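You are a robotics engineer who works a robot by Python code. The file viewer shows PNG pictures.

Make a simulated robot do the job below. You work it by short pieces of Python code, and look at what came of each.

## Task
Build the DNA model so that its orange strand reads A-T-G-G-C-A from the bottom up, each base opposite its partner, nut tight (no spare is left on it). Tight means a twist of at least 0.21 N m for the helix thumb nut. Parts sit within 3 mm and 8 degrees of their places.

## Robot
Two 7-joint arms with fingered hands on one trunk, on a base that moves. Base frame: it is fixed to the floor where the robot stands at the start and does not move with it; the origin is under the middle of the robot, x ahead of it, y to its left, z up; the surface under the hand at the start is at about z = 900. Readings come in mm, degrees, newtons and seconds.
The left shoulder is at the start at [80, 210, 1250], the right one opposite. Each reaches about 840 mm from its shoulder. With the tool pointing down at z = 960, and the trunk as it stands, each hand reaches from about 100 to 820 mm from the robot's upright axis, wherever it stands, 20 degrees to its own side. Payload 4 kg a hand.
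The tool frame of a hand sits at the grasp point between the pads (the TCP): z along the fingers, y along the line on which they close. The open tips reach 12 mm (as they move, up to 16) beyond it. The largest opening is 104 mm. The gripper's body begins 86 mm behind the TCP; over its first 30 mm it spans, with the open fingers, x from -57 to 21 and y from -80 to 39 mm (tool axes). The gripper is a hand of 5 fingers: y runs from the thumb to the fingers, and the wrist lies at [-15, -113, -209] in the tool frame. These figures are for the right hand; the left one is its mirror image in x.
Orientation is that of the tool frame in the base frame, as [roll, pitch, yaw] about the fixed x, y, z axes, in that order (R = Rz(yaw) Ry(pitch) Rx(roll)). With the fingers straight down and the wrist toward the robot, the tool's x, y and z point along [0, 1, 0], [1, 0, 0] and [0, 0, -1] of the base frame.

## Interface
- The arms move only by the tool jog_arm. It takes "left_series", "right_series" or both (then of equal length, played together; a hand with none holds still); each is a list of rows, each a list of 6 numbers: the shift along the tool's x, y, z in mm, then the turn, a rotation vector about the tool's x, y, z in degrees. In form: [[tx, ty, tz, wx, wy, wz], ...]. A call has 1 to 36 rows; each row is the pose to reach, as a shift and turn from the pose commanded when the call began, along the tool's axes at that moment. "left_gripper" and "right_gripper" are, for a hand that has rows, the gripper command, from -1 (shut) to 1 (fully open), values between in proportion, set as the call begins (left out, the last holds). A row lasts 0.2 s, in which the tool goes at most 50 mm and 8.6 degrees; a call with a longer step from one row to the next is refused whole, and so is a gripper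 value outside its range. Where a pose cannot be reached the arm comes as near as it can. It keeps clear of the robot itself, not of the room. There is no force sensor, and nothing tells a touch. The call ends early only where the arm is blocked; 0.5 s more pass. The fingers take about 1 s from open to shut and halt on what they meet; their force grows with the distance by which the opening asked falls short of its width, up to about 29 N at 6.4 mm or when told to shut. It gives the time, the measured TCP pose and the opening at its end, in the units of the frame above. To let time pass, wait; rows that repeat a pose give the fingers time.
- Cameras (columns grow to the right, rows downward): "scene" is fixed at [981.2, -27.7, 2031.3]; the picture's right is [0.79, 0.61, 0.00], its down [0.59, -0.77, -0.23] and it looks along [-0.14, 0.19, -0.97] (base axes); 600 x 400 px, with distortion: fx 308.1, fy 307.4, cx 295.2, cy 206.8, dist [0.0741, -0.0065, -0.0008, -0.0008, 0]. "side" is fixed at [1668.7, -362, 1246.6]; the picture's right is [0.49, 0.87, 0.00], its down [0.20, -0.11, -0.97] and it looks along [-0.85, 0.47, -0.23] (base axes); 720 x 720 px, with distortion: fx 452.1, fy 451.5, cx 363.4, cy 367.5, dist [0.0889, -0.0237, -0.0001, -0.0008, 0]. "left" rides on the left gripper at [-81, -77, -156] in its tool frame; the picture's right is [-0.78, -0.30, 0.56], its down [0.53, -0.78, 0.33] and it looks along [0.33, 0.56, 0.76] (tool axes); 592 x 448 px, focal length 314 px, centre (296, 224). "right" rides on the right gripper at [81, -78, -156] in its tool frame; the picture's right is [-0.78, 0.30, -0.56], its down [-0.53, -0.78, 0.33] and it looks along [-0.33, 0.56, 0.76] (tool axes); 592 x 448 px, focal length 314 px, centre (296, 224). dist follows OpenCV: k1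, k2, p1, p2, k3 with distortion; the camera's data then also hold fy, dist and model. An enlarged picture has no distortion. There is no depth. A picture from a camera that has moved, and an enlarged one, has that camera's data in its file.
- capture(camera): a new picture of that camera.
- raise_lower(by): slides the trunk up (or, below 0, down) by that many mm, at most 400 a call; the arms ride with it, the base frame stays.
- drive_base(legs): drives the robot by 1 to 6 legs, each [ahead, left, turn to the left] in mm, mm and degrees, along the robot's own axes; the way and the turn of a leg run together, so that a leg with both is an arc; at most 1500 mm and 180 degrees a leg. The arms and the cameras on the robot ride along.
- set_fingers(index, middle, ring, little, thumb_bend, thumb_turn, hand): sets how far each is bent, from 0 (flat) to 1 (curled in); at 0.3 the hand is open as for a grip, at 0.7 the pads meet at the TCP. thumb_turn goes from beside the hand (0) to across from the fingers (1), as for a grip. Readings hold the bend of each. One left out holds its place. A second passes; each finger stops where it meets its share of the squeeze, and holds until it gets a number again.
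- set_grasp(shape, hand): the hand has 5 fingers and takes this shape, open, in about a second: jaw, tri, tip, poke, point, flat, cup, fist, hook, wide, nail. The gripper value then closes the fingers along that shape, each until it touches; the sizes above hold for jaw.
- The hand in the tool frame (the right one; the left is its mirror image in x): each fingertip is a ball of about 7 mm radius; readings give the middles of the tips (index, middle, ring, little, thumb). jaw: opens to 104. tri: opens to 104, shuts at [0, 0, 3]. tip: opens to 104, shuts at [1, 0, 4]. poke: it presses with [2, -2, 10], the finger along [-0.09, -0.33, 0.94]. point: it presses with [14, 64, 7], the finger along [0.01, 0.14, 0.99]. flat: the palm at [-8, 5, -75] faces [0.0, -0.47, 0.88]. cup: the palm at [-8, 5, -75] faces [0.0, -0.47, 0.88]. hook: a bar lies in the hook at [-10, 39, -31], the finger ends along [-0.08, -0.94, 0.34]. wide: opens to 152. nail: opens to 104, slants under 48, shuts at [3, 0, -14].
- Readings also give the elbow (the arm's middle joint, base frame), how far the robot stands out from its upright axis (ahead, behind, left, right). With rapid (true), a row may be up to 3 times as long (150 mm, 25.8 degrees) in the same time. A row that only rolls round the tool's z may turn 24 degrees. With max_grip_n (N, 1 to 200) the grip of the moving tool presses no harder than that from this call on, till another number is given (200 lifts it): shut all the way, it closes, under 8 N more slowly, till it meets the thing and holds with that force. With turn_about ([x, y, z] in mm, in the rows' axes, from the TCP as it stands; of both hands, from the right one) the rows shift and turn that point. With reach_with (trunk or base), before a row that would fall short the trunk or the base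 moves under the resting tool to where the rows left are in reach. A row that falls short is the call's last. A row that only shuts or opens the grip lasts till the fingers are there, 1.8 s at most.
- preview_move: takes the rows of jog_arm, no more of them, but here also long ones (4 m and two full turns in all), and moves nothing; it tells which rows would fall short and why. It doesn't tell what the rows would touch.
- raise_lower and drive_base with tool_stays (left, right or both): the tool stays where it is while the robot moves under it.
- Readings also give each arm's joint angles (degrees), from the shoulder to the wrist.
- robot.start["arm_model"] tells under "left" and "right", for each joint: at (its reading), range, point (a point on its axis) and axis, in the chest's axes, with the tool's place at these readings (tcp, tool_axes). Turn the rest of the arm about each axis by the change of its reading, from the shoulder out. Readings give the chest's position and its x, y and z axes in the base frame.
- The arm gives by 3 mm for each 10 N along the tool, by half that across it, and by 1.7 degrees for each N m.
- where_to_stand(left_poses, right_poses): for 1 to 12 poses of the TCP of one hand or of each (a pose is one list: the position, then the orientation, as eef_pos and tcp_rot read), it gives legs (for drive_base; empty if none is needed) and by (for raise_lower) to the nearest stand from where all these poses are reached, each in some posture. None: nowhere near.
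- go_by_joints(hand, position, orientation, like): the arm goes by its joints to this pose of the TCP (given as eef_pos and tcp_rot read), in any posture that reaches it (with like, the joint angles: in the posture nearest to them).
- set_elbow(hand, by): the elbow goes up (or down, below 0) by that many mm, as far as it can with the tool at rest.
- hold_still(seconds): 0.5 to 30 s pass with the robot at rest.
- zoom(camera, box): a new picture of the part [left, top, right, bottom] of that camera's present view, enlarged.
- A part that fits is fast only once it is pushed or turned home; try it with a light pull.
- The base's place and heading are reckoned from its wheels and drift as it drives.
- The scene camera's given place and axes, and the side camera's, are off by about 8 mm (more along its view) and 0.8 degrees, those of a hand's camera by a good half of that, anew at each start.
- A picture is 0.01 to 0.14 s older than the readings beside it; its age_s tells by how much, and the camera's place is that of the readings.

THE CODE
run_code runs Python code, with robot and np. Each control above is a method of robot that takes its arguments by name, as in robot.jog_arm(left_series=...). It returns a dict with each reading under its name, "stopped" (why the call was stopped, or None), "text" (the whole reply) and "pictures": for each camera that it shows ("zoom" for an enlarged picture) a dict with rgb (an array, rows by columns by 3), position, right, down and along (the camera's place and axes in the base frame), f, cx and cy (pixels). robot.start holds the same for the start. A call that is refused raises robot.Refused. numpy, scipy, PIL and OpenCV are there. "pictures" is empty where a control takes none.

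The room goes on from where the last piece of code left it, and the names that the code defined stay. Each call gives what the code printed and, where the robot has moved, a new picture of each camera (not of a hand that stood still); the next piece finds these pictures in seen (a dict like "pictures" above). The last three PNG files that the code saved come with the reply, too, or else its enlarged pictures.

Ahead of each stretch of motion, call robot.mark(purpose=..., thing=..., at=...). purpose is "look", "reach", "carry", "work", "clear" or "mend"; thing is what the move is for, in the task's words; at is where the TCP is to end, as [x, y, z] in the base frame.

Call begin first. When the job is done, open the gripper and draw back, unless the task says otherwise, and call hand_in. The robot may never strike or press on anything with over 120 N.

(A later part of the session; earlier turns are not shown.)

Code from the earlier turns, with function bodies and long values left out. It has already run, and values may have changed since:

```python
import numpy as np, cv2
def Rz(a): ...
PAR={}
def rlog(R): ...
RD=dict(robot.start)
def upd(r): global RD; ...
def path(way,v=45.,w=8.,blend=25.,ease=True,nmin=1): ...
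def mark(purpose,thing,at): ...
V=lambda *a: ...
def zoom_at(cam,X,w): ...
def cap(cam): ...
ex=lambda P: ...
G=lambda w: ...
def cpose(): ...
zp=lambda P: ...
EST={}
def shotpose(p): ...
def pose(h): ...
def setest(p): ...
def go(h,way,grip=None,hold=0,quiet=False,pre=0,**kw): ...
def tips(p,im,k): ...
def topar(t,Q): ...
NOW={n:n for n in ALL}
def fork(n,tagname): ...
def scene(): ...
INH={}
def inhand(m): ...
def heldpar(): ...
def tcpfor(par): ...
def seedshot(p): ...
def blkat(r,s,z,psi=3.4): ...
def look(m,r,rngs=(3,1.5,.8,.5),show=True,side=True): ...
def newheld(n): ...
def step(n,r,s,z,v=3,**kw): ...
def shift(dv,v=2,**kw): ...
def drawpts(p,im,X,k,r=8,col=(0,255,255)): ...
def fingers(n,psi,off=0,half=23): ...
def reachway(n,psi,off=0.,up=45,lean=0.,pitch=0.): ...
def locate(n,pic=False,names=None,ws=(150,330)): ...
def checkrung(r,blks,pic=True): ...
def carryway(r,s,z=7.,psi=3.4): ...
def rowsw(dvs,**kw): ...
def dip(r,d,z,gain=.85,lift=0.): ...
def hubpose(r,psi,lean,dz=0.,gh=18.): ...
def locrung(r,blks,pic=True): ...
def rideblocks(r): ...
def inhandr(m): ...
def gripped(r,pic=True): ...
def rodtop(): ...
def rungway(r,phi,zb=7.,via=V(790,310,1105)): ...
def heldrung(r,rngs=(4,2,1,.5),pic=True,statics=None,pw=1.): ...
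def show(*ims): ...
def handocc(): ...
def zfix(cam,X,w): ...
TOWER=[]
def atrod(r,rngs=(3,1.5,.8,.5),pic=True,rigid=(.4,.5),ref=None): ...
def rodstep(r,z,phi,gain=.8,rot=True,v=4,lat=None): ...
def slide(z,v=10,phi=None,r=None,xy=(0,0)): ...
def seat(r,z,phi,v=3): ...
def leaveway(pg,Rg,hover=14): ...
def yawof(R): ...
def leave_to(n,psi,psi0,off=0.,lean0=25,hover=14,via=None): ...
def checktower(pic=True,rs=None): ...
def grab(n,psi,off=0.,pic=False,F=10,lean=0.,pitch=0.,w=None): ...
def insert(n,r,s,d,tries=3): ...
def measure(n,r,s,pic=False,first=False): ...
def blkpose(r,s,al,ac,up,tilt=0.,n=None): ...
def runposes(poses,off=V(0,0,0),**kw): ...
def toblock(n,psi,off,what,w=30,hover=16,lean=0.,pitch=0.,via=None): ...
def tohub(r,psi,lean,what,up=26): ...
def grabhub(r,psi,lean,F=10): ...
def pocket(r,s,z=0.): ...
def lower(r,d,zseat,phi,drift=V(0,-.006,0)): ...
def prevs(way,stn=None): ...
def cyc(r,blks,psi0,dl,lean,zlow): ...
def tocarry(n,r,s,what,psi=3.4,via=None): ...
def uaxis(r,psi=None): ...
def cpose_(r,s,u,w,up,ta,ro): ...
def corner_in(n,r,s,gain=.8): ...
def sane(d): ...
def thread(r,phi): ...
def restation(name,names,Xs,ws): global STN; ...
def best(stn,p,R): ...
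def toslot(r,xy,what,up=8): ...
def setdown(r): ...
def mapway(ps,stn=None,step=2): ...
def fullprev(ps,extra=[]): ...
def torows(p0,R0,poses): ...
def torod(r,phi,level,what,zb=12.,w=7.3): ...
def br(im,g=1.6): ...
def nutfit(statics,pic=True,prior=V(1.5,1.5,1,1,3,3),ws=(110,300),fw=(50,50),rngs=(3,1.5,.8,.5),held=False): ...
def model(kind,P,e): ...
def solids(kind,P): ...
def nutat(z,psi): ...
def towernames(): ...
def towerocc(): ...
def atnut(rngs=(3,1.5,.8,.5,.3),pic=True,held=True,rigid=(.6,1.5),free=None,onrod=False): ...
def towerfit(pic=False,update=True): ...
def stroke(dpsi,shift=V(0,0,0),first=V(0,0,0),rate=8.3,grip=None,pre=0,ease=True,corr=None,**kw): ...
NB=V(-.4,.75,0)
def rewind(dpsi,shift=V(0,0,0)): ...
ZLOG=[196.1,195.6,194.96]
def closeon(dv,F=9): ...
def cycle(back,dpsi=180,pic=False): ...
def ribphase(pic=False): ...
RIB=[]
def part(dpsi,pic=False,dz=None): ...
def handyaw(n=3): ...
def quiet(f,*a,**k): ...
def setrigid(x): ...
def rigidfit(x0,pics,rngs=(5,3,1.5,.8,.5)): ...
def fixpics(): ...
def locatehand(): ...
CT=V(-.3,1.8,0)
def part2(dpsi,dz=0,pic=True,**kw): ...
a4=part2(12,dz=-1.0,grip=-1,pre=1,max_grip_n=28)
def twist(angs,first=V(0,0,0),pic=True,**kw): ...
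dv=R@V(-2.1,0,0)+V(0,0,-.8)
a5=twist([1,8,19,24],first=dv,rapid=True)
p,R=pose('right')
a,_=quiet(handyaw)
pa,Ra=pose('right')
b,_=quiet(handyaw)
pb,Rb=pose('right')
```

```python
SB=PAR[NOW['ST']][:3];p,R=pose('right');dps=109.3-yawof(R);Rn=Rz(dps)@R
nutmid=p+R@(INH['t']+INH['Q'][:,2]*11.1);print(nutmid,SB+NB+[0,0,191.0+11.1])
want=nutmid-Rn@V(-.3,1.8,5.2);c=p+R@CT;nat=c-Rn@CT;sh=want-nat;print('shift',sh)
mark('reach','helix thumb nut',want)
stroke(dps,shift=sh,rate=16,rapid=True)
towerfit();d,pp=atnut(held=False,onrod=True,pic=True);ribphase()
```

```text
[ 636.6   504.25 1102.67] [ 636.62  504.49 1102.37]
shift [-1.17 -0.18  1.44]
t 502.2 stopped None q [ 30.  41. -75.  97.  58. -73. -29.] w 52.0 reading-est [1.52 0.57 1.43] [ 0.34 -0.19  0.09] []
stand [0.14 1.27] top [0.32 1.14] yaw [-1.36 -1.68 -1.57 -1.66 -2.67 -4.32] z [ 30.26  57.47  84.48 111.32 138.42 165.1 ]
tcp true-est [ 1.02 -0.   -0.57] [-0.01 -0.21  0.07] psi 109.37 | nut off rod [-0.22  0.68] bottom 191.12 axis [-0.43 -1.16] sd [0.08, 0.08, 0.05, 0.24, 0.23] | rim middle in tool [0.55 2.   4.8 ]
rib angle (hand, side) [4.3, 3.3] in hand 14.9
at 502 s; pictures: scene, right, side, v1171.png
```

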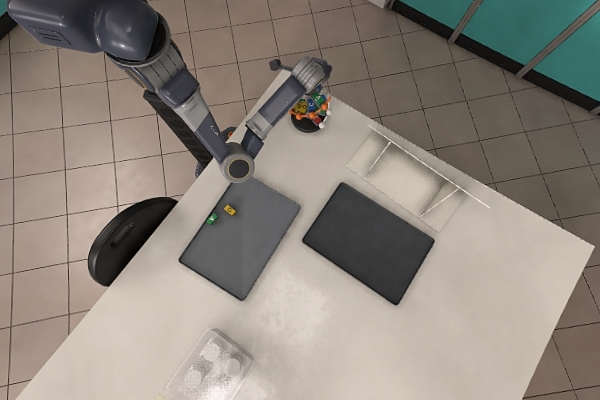

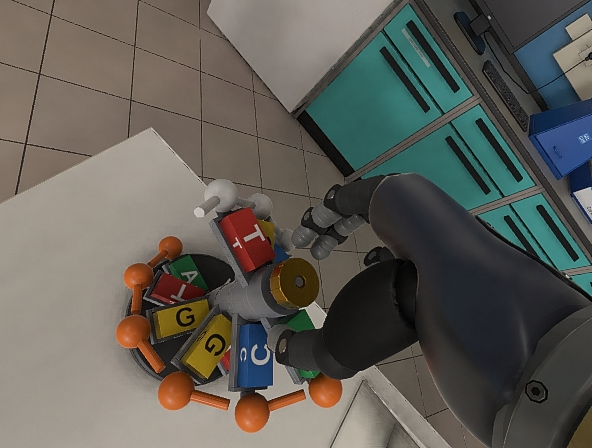

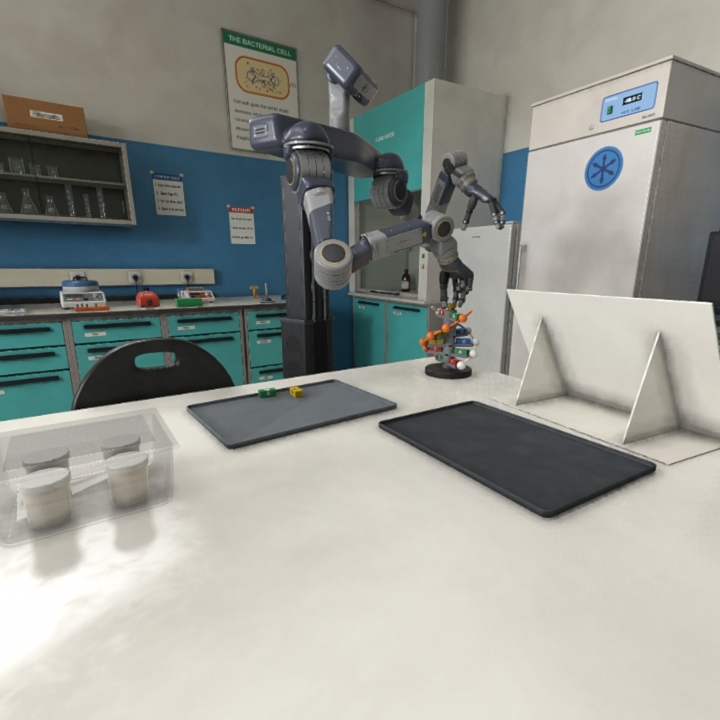

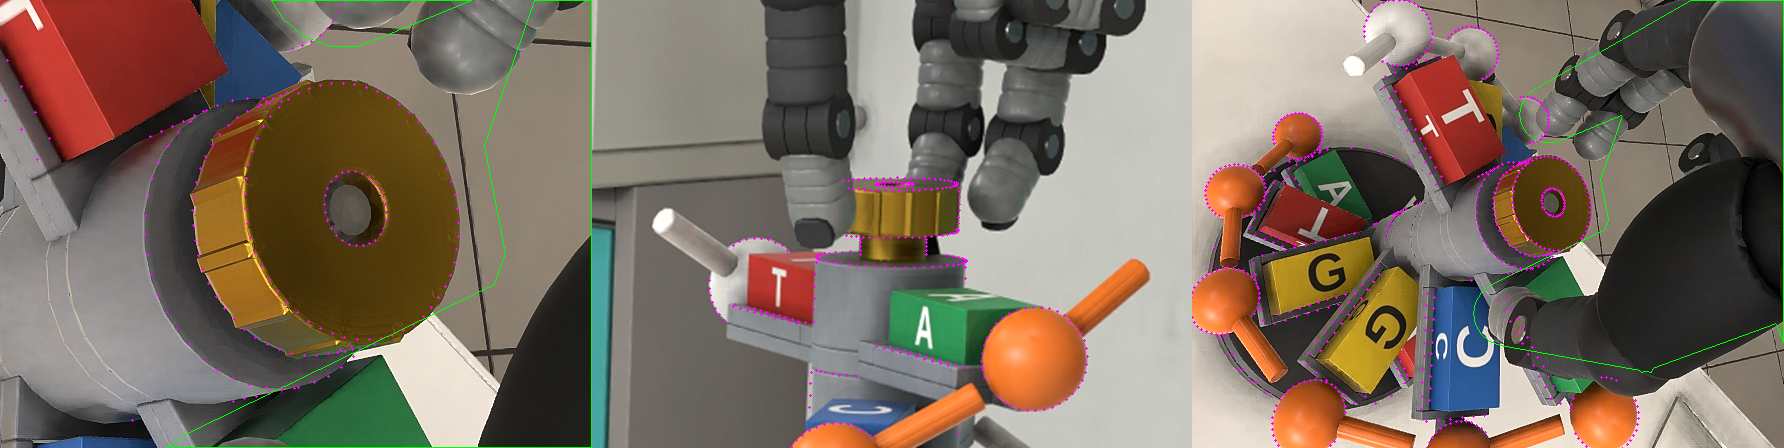

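```python
a0,_=quiet(handyaw);p,R=pose('right');dv=R@V(.9,.2,-.3)
mark('work','helix thumb nut',p+dv)
r=upd(robot.jog_arm(right_series=torows(p,R,[(p+dv,R)]*6),right_gripper=-1,max_grip_n=28));EST.update(p=p+dv,R=R,t=RD['t']);print(RD['t'],RD['right_width'],RD['right_fingertips'])
towerfit();d,pp=atnut(held=False,onrod=True,pic=False);a6,_=quiet(handyaw);print(a6-a0,dv)
ok=abs(INH['t'][0])<2.5 and 19<RD['right_width']<26
print(ok)
if ok:
    a7=twist([3,10,18,24,26]);print(a7-a6)
```

```text
505.3 19.8 [[8.0, 17.8, 3.5], [-10.2, 18.5, 4.3], [-25.2, -5.4, -65.4], [-36.9, -5.6, -69.7], [1.3, -18.4, 2.8]]
stand [0.15 1.28] top [0.31 1.17] yaw [-1.45 -1.67 -1.49 -1.67 -2.66 -4.33] z [ 30.37  57.47  84.54 111.34 138.4  164.99]
tcp true-est [-1.85 -0.6   0.2 ] [ 0.13 -0.08  0.01] psi 109.35 | nut off rod [-0.18  0.47] bottom 190.81 axis [-0.51 -0.31] sd [0.12, 0.12, 0.07, 0.32, 0.32] | rim middle in tool [-2.37  1.77  5.78]
[ 0.02 -2.79 -0.72  0.49] [-0.92 -0.11  0.3 ]
True
t 506.7 stopped None q [ 32.  33. -77. 106.  34. -74.   0.] w 18.5 []
stand [0.15 1.32] top [0.33 1.27] yaw [-1.53 -1.73 -1.52 -1.72 -2.78 -4.54] z [ 30.44  57.5   84.57 111.35 138.39 165.01]
tcp true-est [-1.95  0.61  0.17] [-0.38  0.38  0.5 ] psi 83.86 | nut off rod [-0.12  0.47] bottom 190.90 axis [-0.73 -0.36] sd [0.1, 0.11, 0.06, 0.32, 0.27] | rim middle in tool [-4.28  2.35  5.81]
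rib angle (hand, side) [3.5, 3.4] in hand 9.6
[190.93, 190.9, 190.9, 190.9] [(np.float64(66.43), 17.0, 18.0), (np.float64(42.8), 2.3, 3.3), (np.float64(83.86), 3.5, 3.4)]
[[8.8, 16.2, 3.6], [-9.6, 19.7, 4.1], [-25.1, -3.6, -66.6], [-36.6, -5.6, -70.8], [-7.1, -16.9, 2.0]] [0.64, 0.6, 1.0, 1.0, 0.62, 1.0]
[  83.95  632.43  502.39 1108.01] [0.   0.01 0.   0.01]
[-25.41  -2.66   0.71   0.07]
at 507 s; pictures: scene, right, side, v1206.png
```

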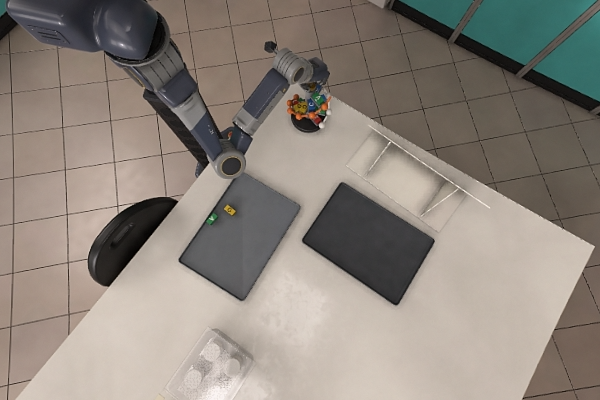

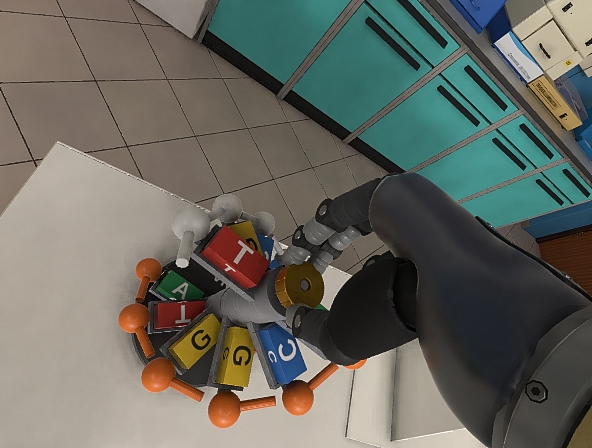

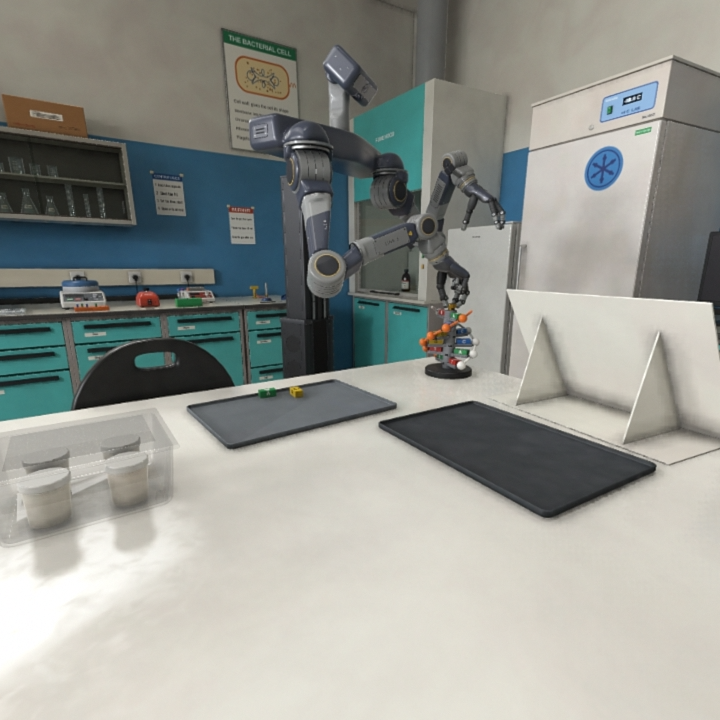

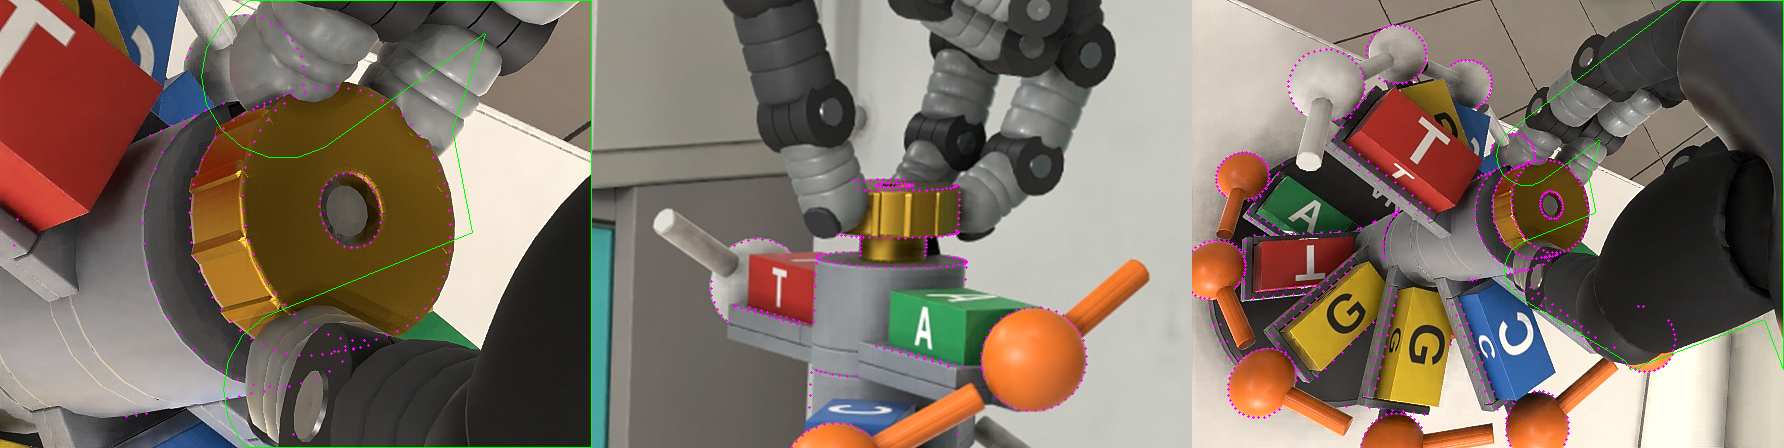

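```python
pa,Ra=pose('right')
mark('clear','helix thumb nut',pa+[0,0,60])
go('right',[],grip=G(52),pre=1)
towerfit();b,_=quiet(handyaw);pb,Rb=pose('right')
print('spring-back',b-a7,'rot',np.degrees(rlog(Rb@Ra.T)),'shift in tool',Ra.T@(pb-pa))
print(RD['right_width'],RD['right_fingertips']);ribphase();d,pp=atnut(held=False,onrod=True,pic=True)
```

```text
right t 508.4 tcp [ 637.93  503.34 1110.1 ] psi 83.5 w 51.5 q [ 31  33 -77 106  34 -74   1] elb [ 623  113 1199] chest [295.0, 294.9, 1453.2]
   rows 1 reading-target [5.5  0.96 2.11] [ 0.07 -0.36 -0.46]
stand [0.13 1.32] top [0.3  1.29] yaw [-1.47 -1.71 -1.48 -1.72 -2.68 -4.42] z [ 30.27  57.45  84.55 111.34 138.4  165.14]
spring-back [-0.55  3.95 -0.08  0.66] rot [-0.11 -0.23 -0.55] shift in tool [-3.94  0.36 -0.63]
51.5 [[8.7, 33.0, 4.0], [-9.7, 32.9, 4.0], [-24.9, -8.0, -55.4], [-36.7, -8.0, -63.0], [0.1, -34.6, 3.7]]
rib angle (hand, side) [4.2, 3.5] in hand 10.8
tcp true-est [-0.01  0.    0.03] [-0.01  0.   -0.  ] psi 83.39 | nut off rod [-0.24  0.61] bottom 191.10 axis [-0.64 -0.55] sd [0.08, 0.07, 0.05, 0.22, 0.22] | rim middle in tool [-0.06  2.02  6.15]
at 508 s; pictures: scene, right, side, v1227.png
```

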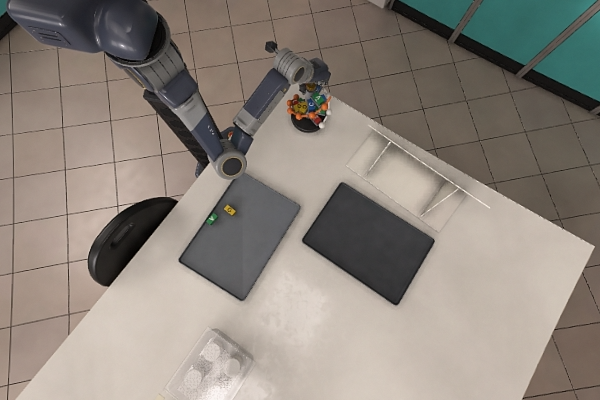

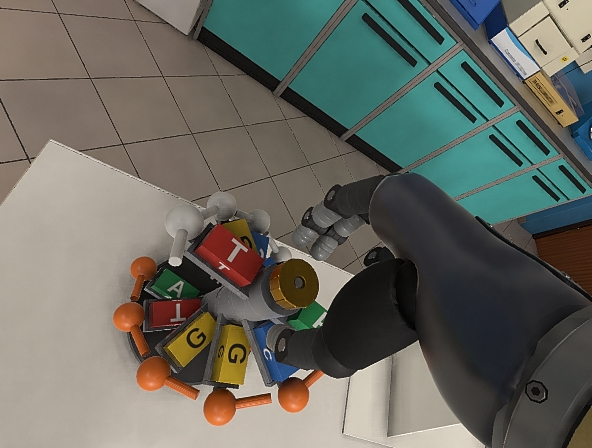

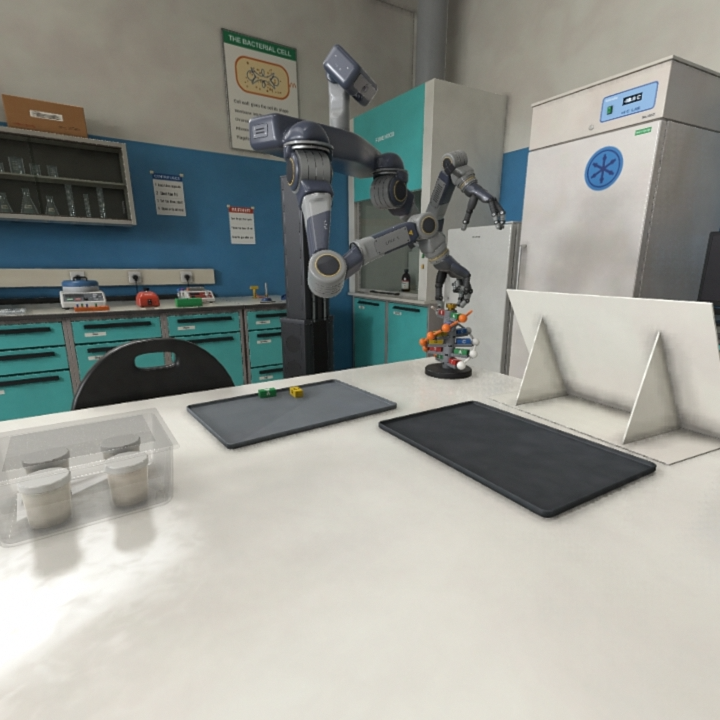

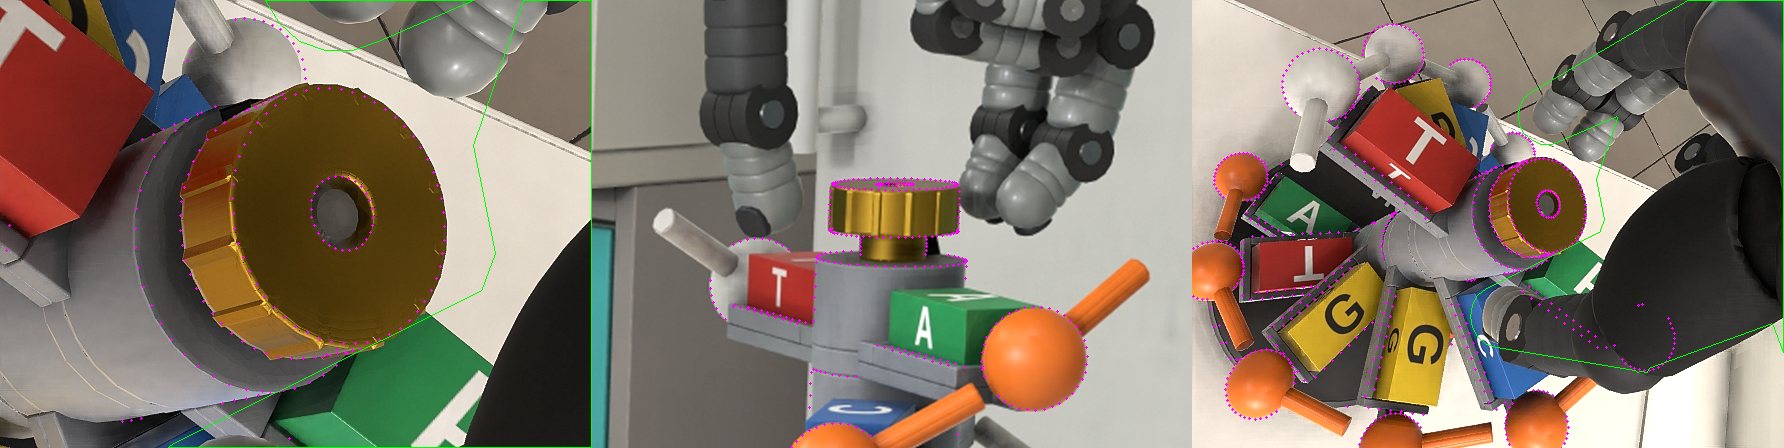

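```python
p,R=pose('right');end=V(690,370,1210);way=[(p+[0,0,55],R),(end,R)]
ps=path([(p,R)]+way);print(np.round([q[0] for q in ps]));txt=fullprev(ps);print(txt)
```

```text
[[ 636.  502. 1120.]
 [ 638.  498. 1149.]
 [ 647.  477. 1172.]
 [ 660.  443. 1184.]
 [ 675.  408. 1197.]
 [ 686.  380. 1206.]
 [ 690.  370. 1210.]]
every row is in reach
at 508 s; pictures: scene, side
```

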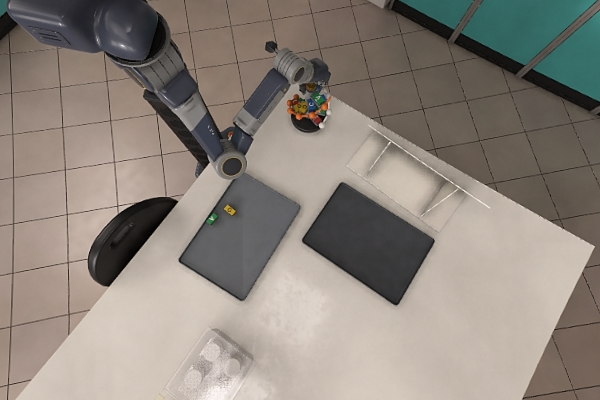

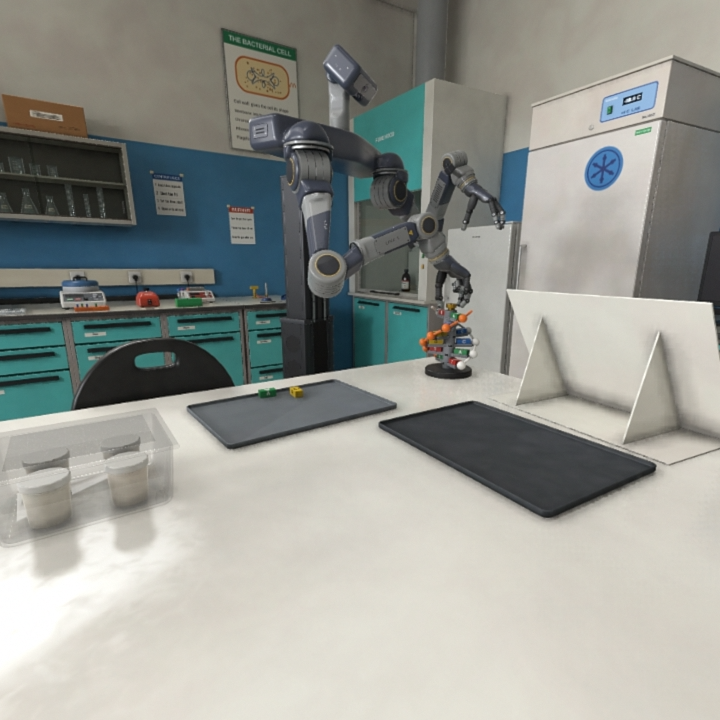

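```python
mark('clear','helix thumb nut',end)
go('right',way,grip=1)
SB=PAR[NOW['ST']][:3]
cap('right');cap('side');cap('scene')
z1=zoom_at('side',SB+[0,0,110],130);z2=zoom_at('scene',SB+[0,0,110],90);z3=zoom_at('right',SB+[0,0,110],230)
show(br(z1['rgb'],1.2),br(z2['rgb'],1.3),br(z3['rgb'],1.3))
checktower(pic=False,rs=TOWER)
```

```text
right t 510.4 tcp [ 690.  370. 1210.] psi 83.4 w 99.1 q [ 55  40 -65 123  58 -94 -12] elb [ 620   43 1218] chest [295.0, 294.4, 1453.7]
   rows 7 reading-target [-2.57 -2.24 -0.4 ] [ 0.29 -0.14  0.09]
stand [ 0.53 -0.34]
R2 off [ 0.06  0.23 30.81] yaw 167.4 [-0.63  0.26] [('A4', array([-0.1, -0.3, -0.6])), ('T3', array([ 0.2, -0.1,  0.6]))]
R3 off [ 0.12  0.18 57.56] yaw 203.8 [-0.16 -0.05] [('T2', array([-0.1, -0.4,  0.5])), ('A3', array([0.2, 0.9, 0.6]))]
R4 off [-0.17  0.07 84.54] yaw 239.6 [ 0.07 -0.21] [('G3', array([-0.1,  0.2, -0.1])), ('C3', array([-0.2,  0. ,  0.3]))]
R5 off [  0.27   0.06 111.42] yaw 276.6 [ 0.19 -0.47] [('G2', array([0.4, 0.6, 0.7])), ('C2', array([-0.1,  0.2,  0.1]))]
R6 off [  0.25   0.2  138.19] yaw 311.7 [-0.11  0.28] [('C1', array([-0.2, -0.1,  0.4])), ('G4', array([-0. , -0.9,  0.8]))]
R1 off [ -0.07  -0.23 165.06] yaw 345.7 [-0.52  0.14] [('A2', array([0. , 0.2, 0.6])), ('T1', array([ 0.4, -0.2,  0.6]))]
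at 510 s; pictures: scene, right, side, v1228.png
```

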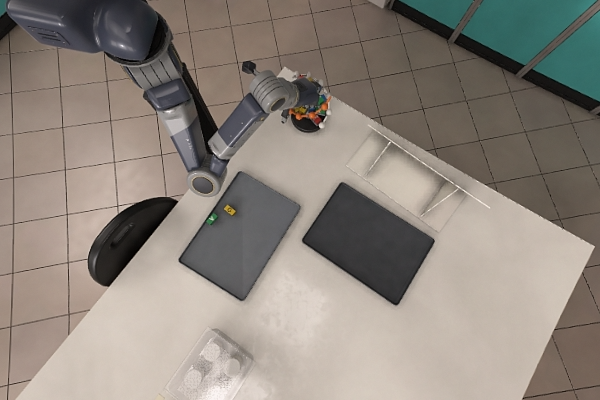

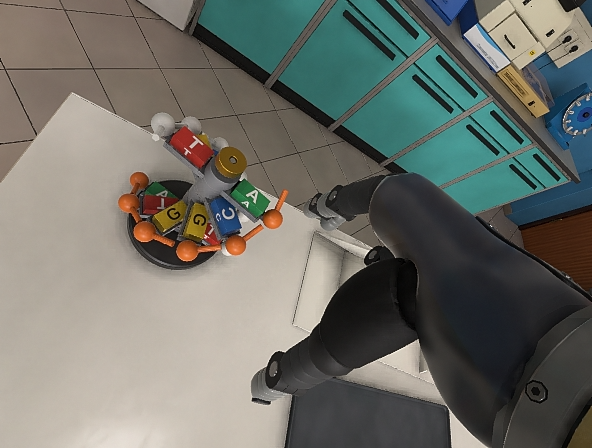

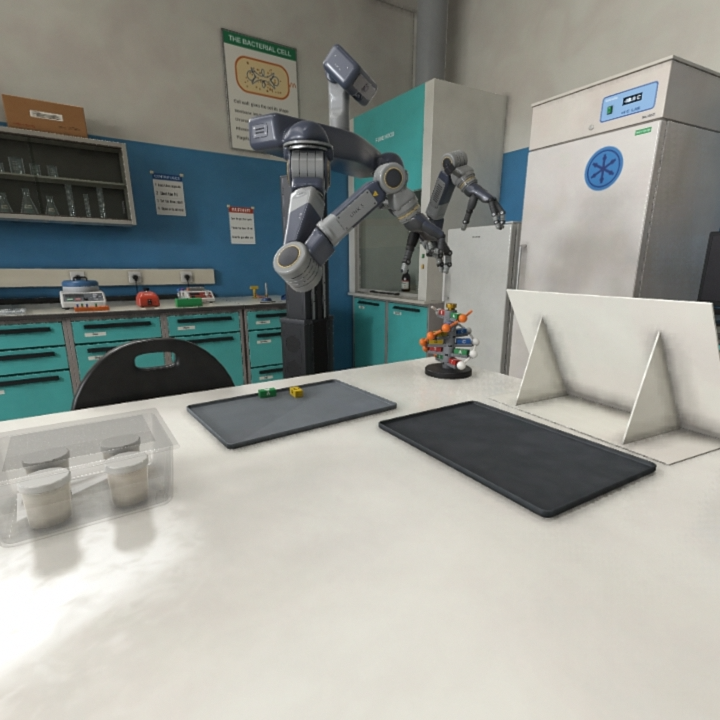

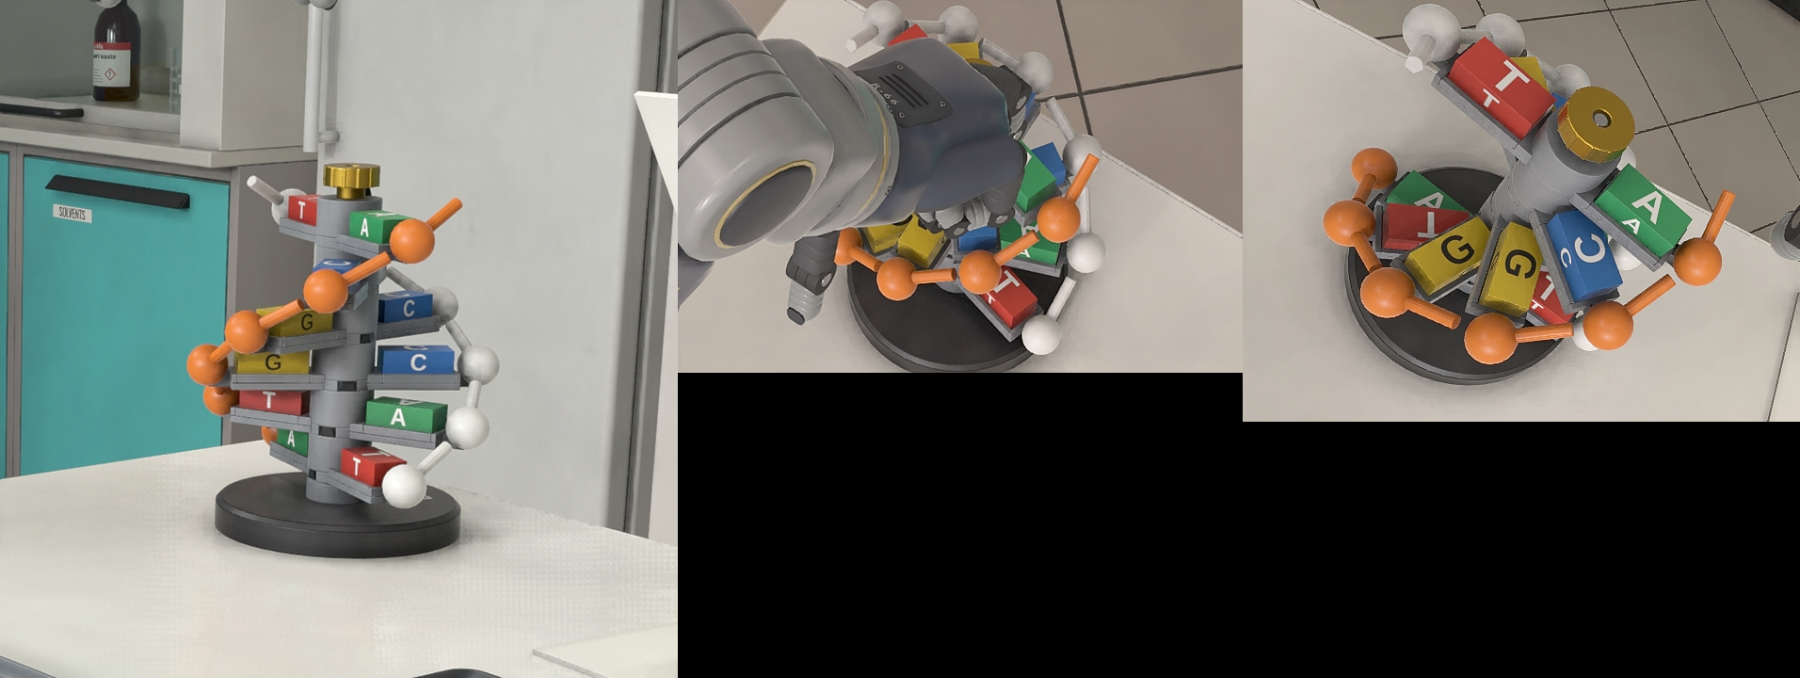

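Request:
hand_in()

```text
Handed in.
```

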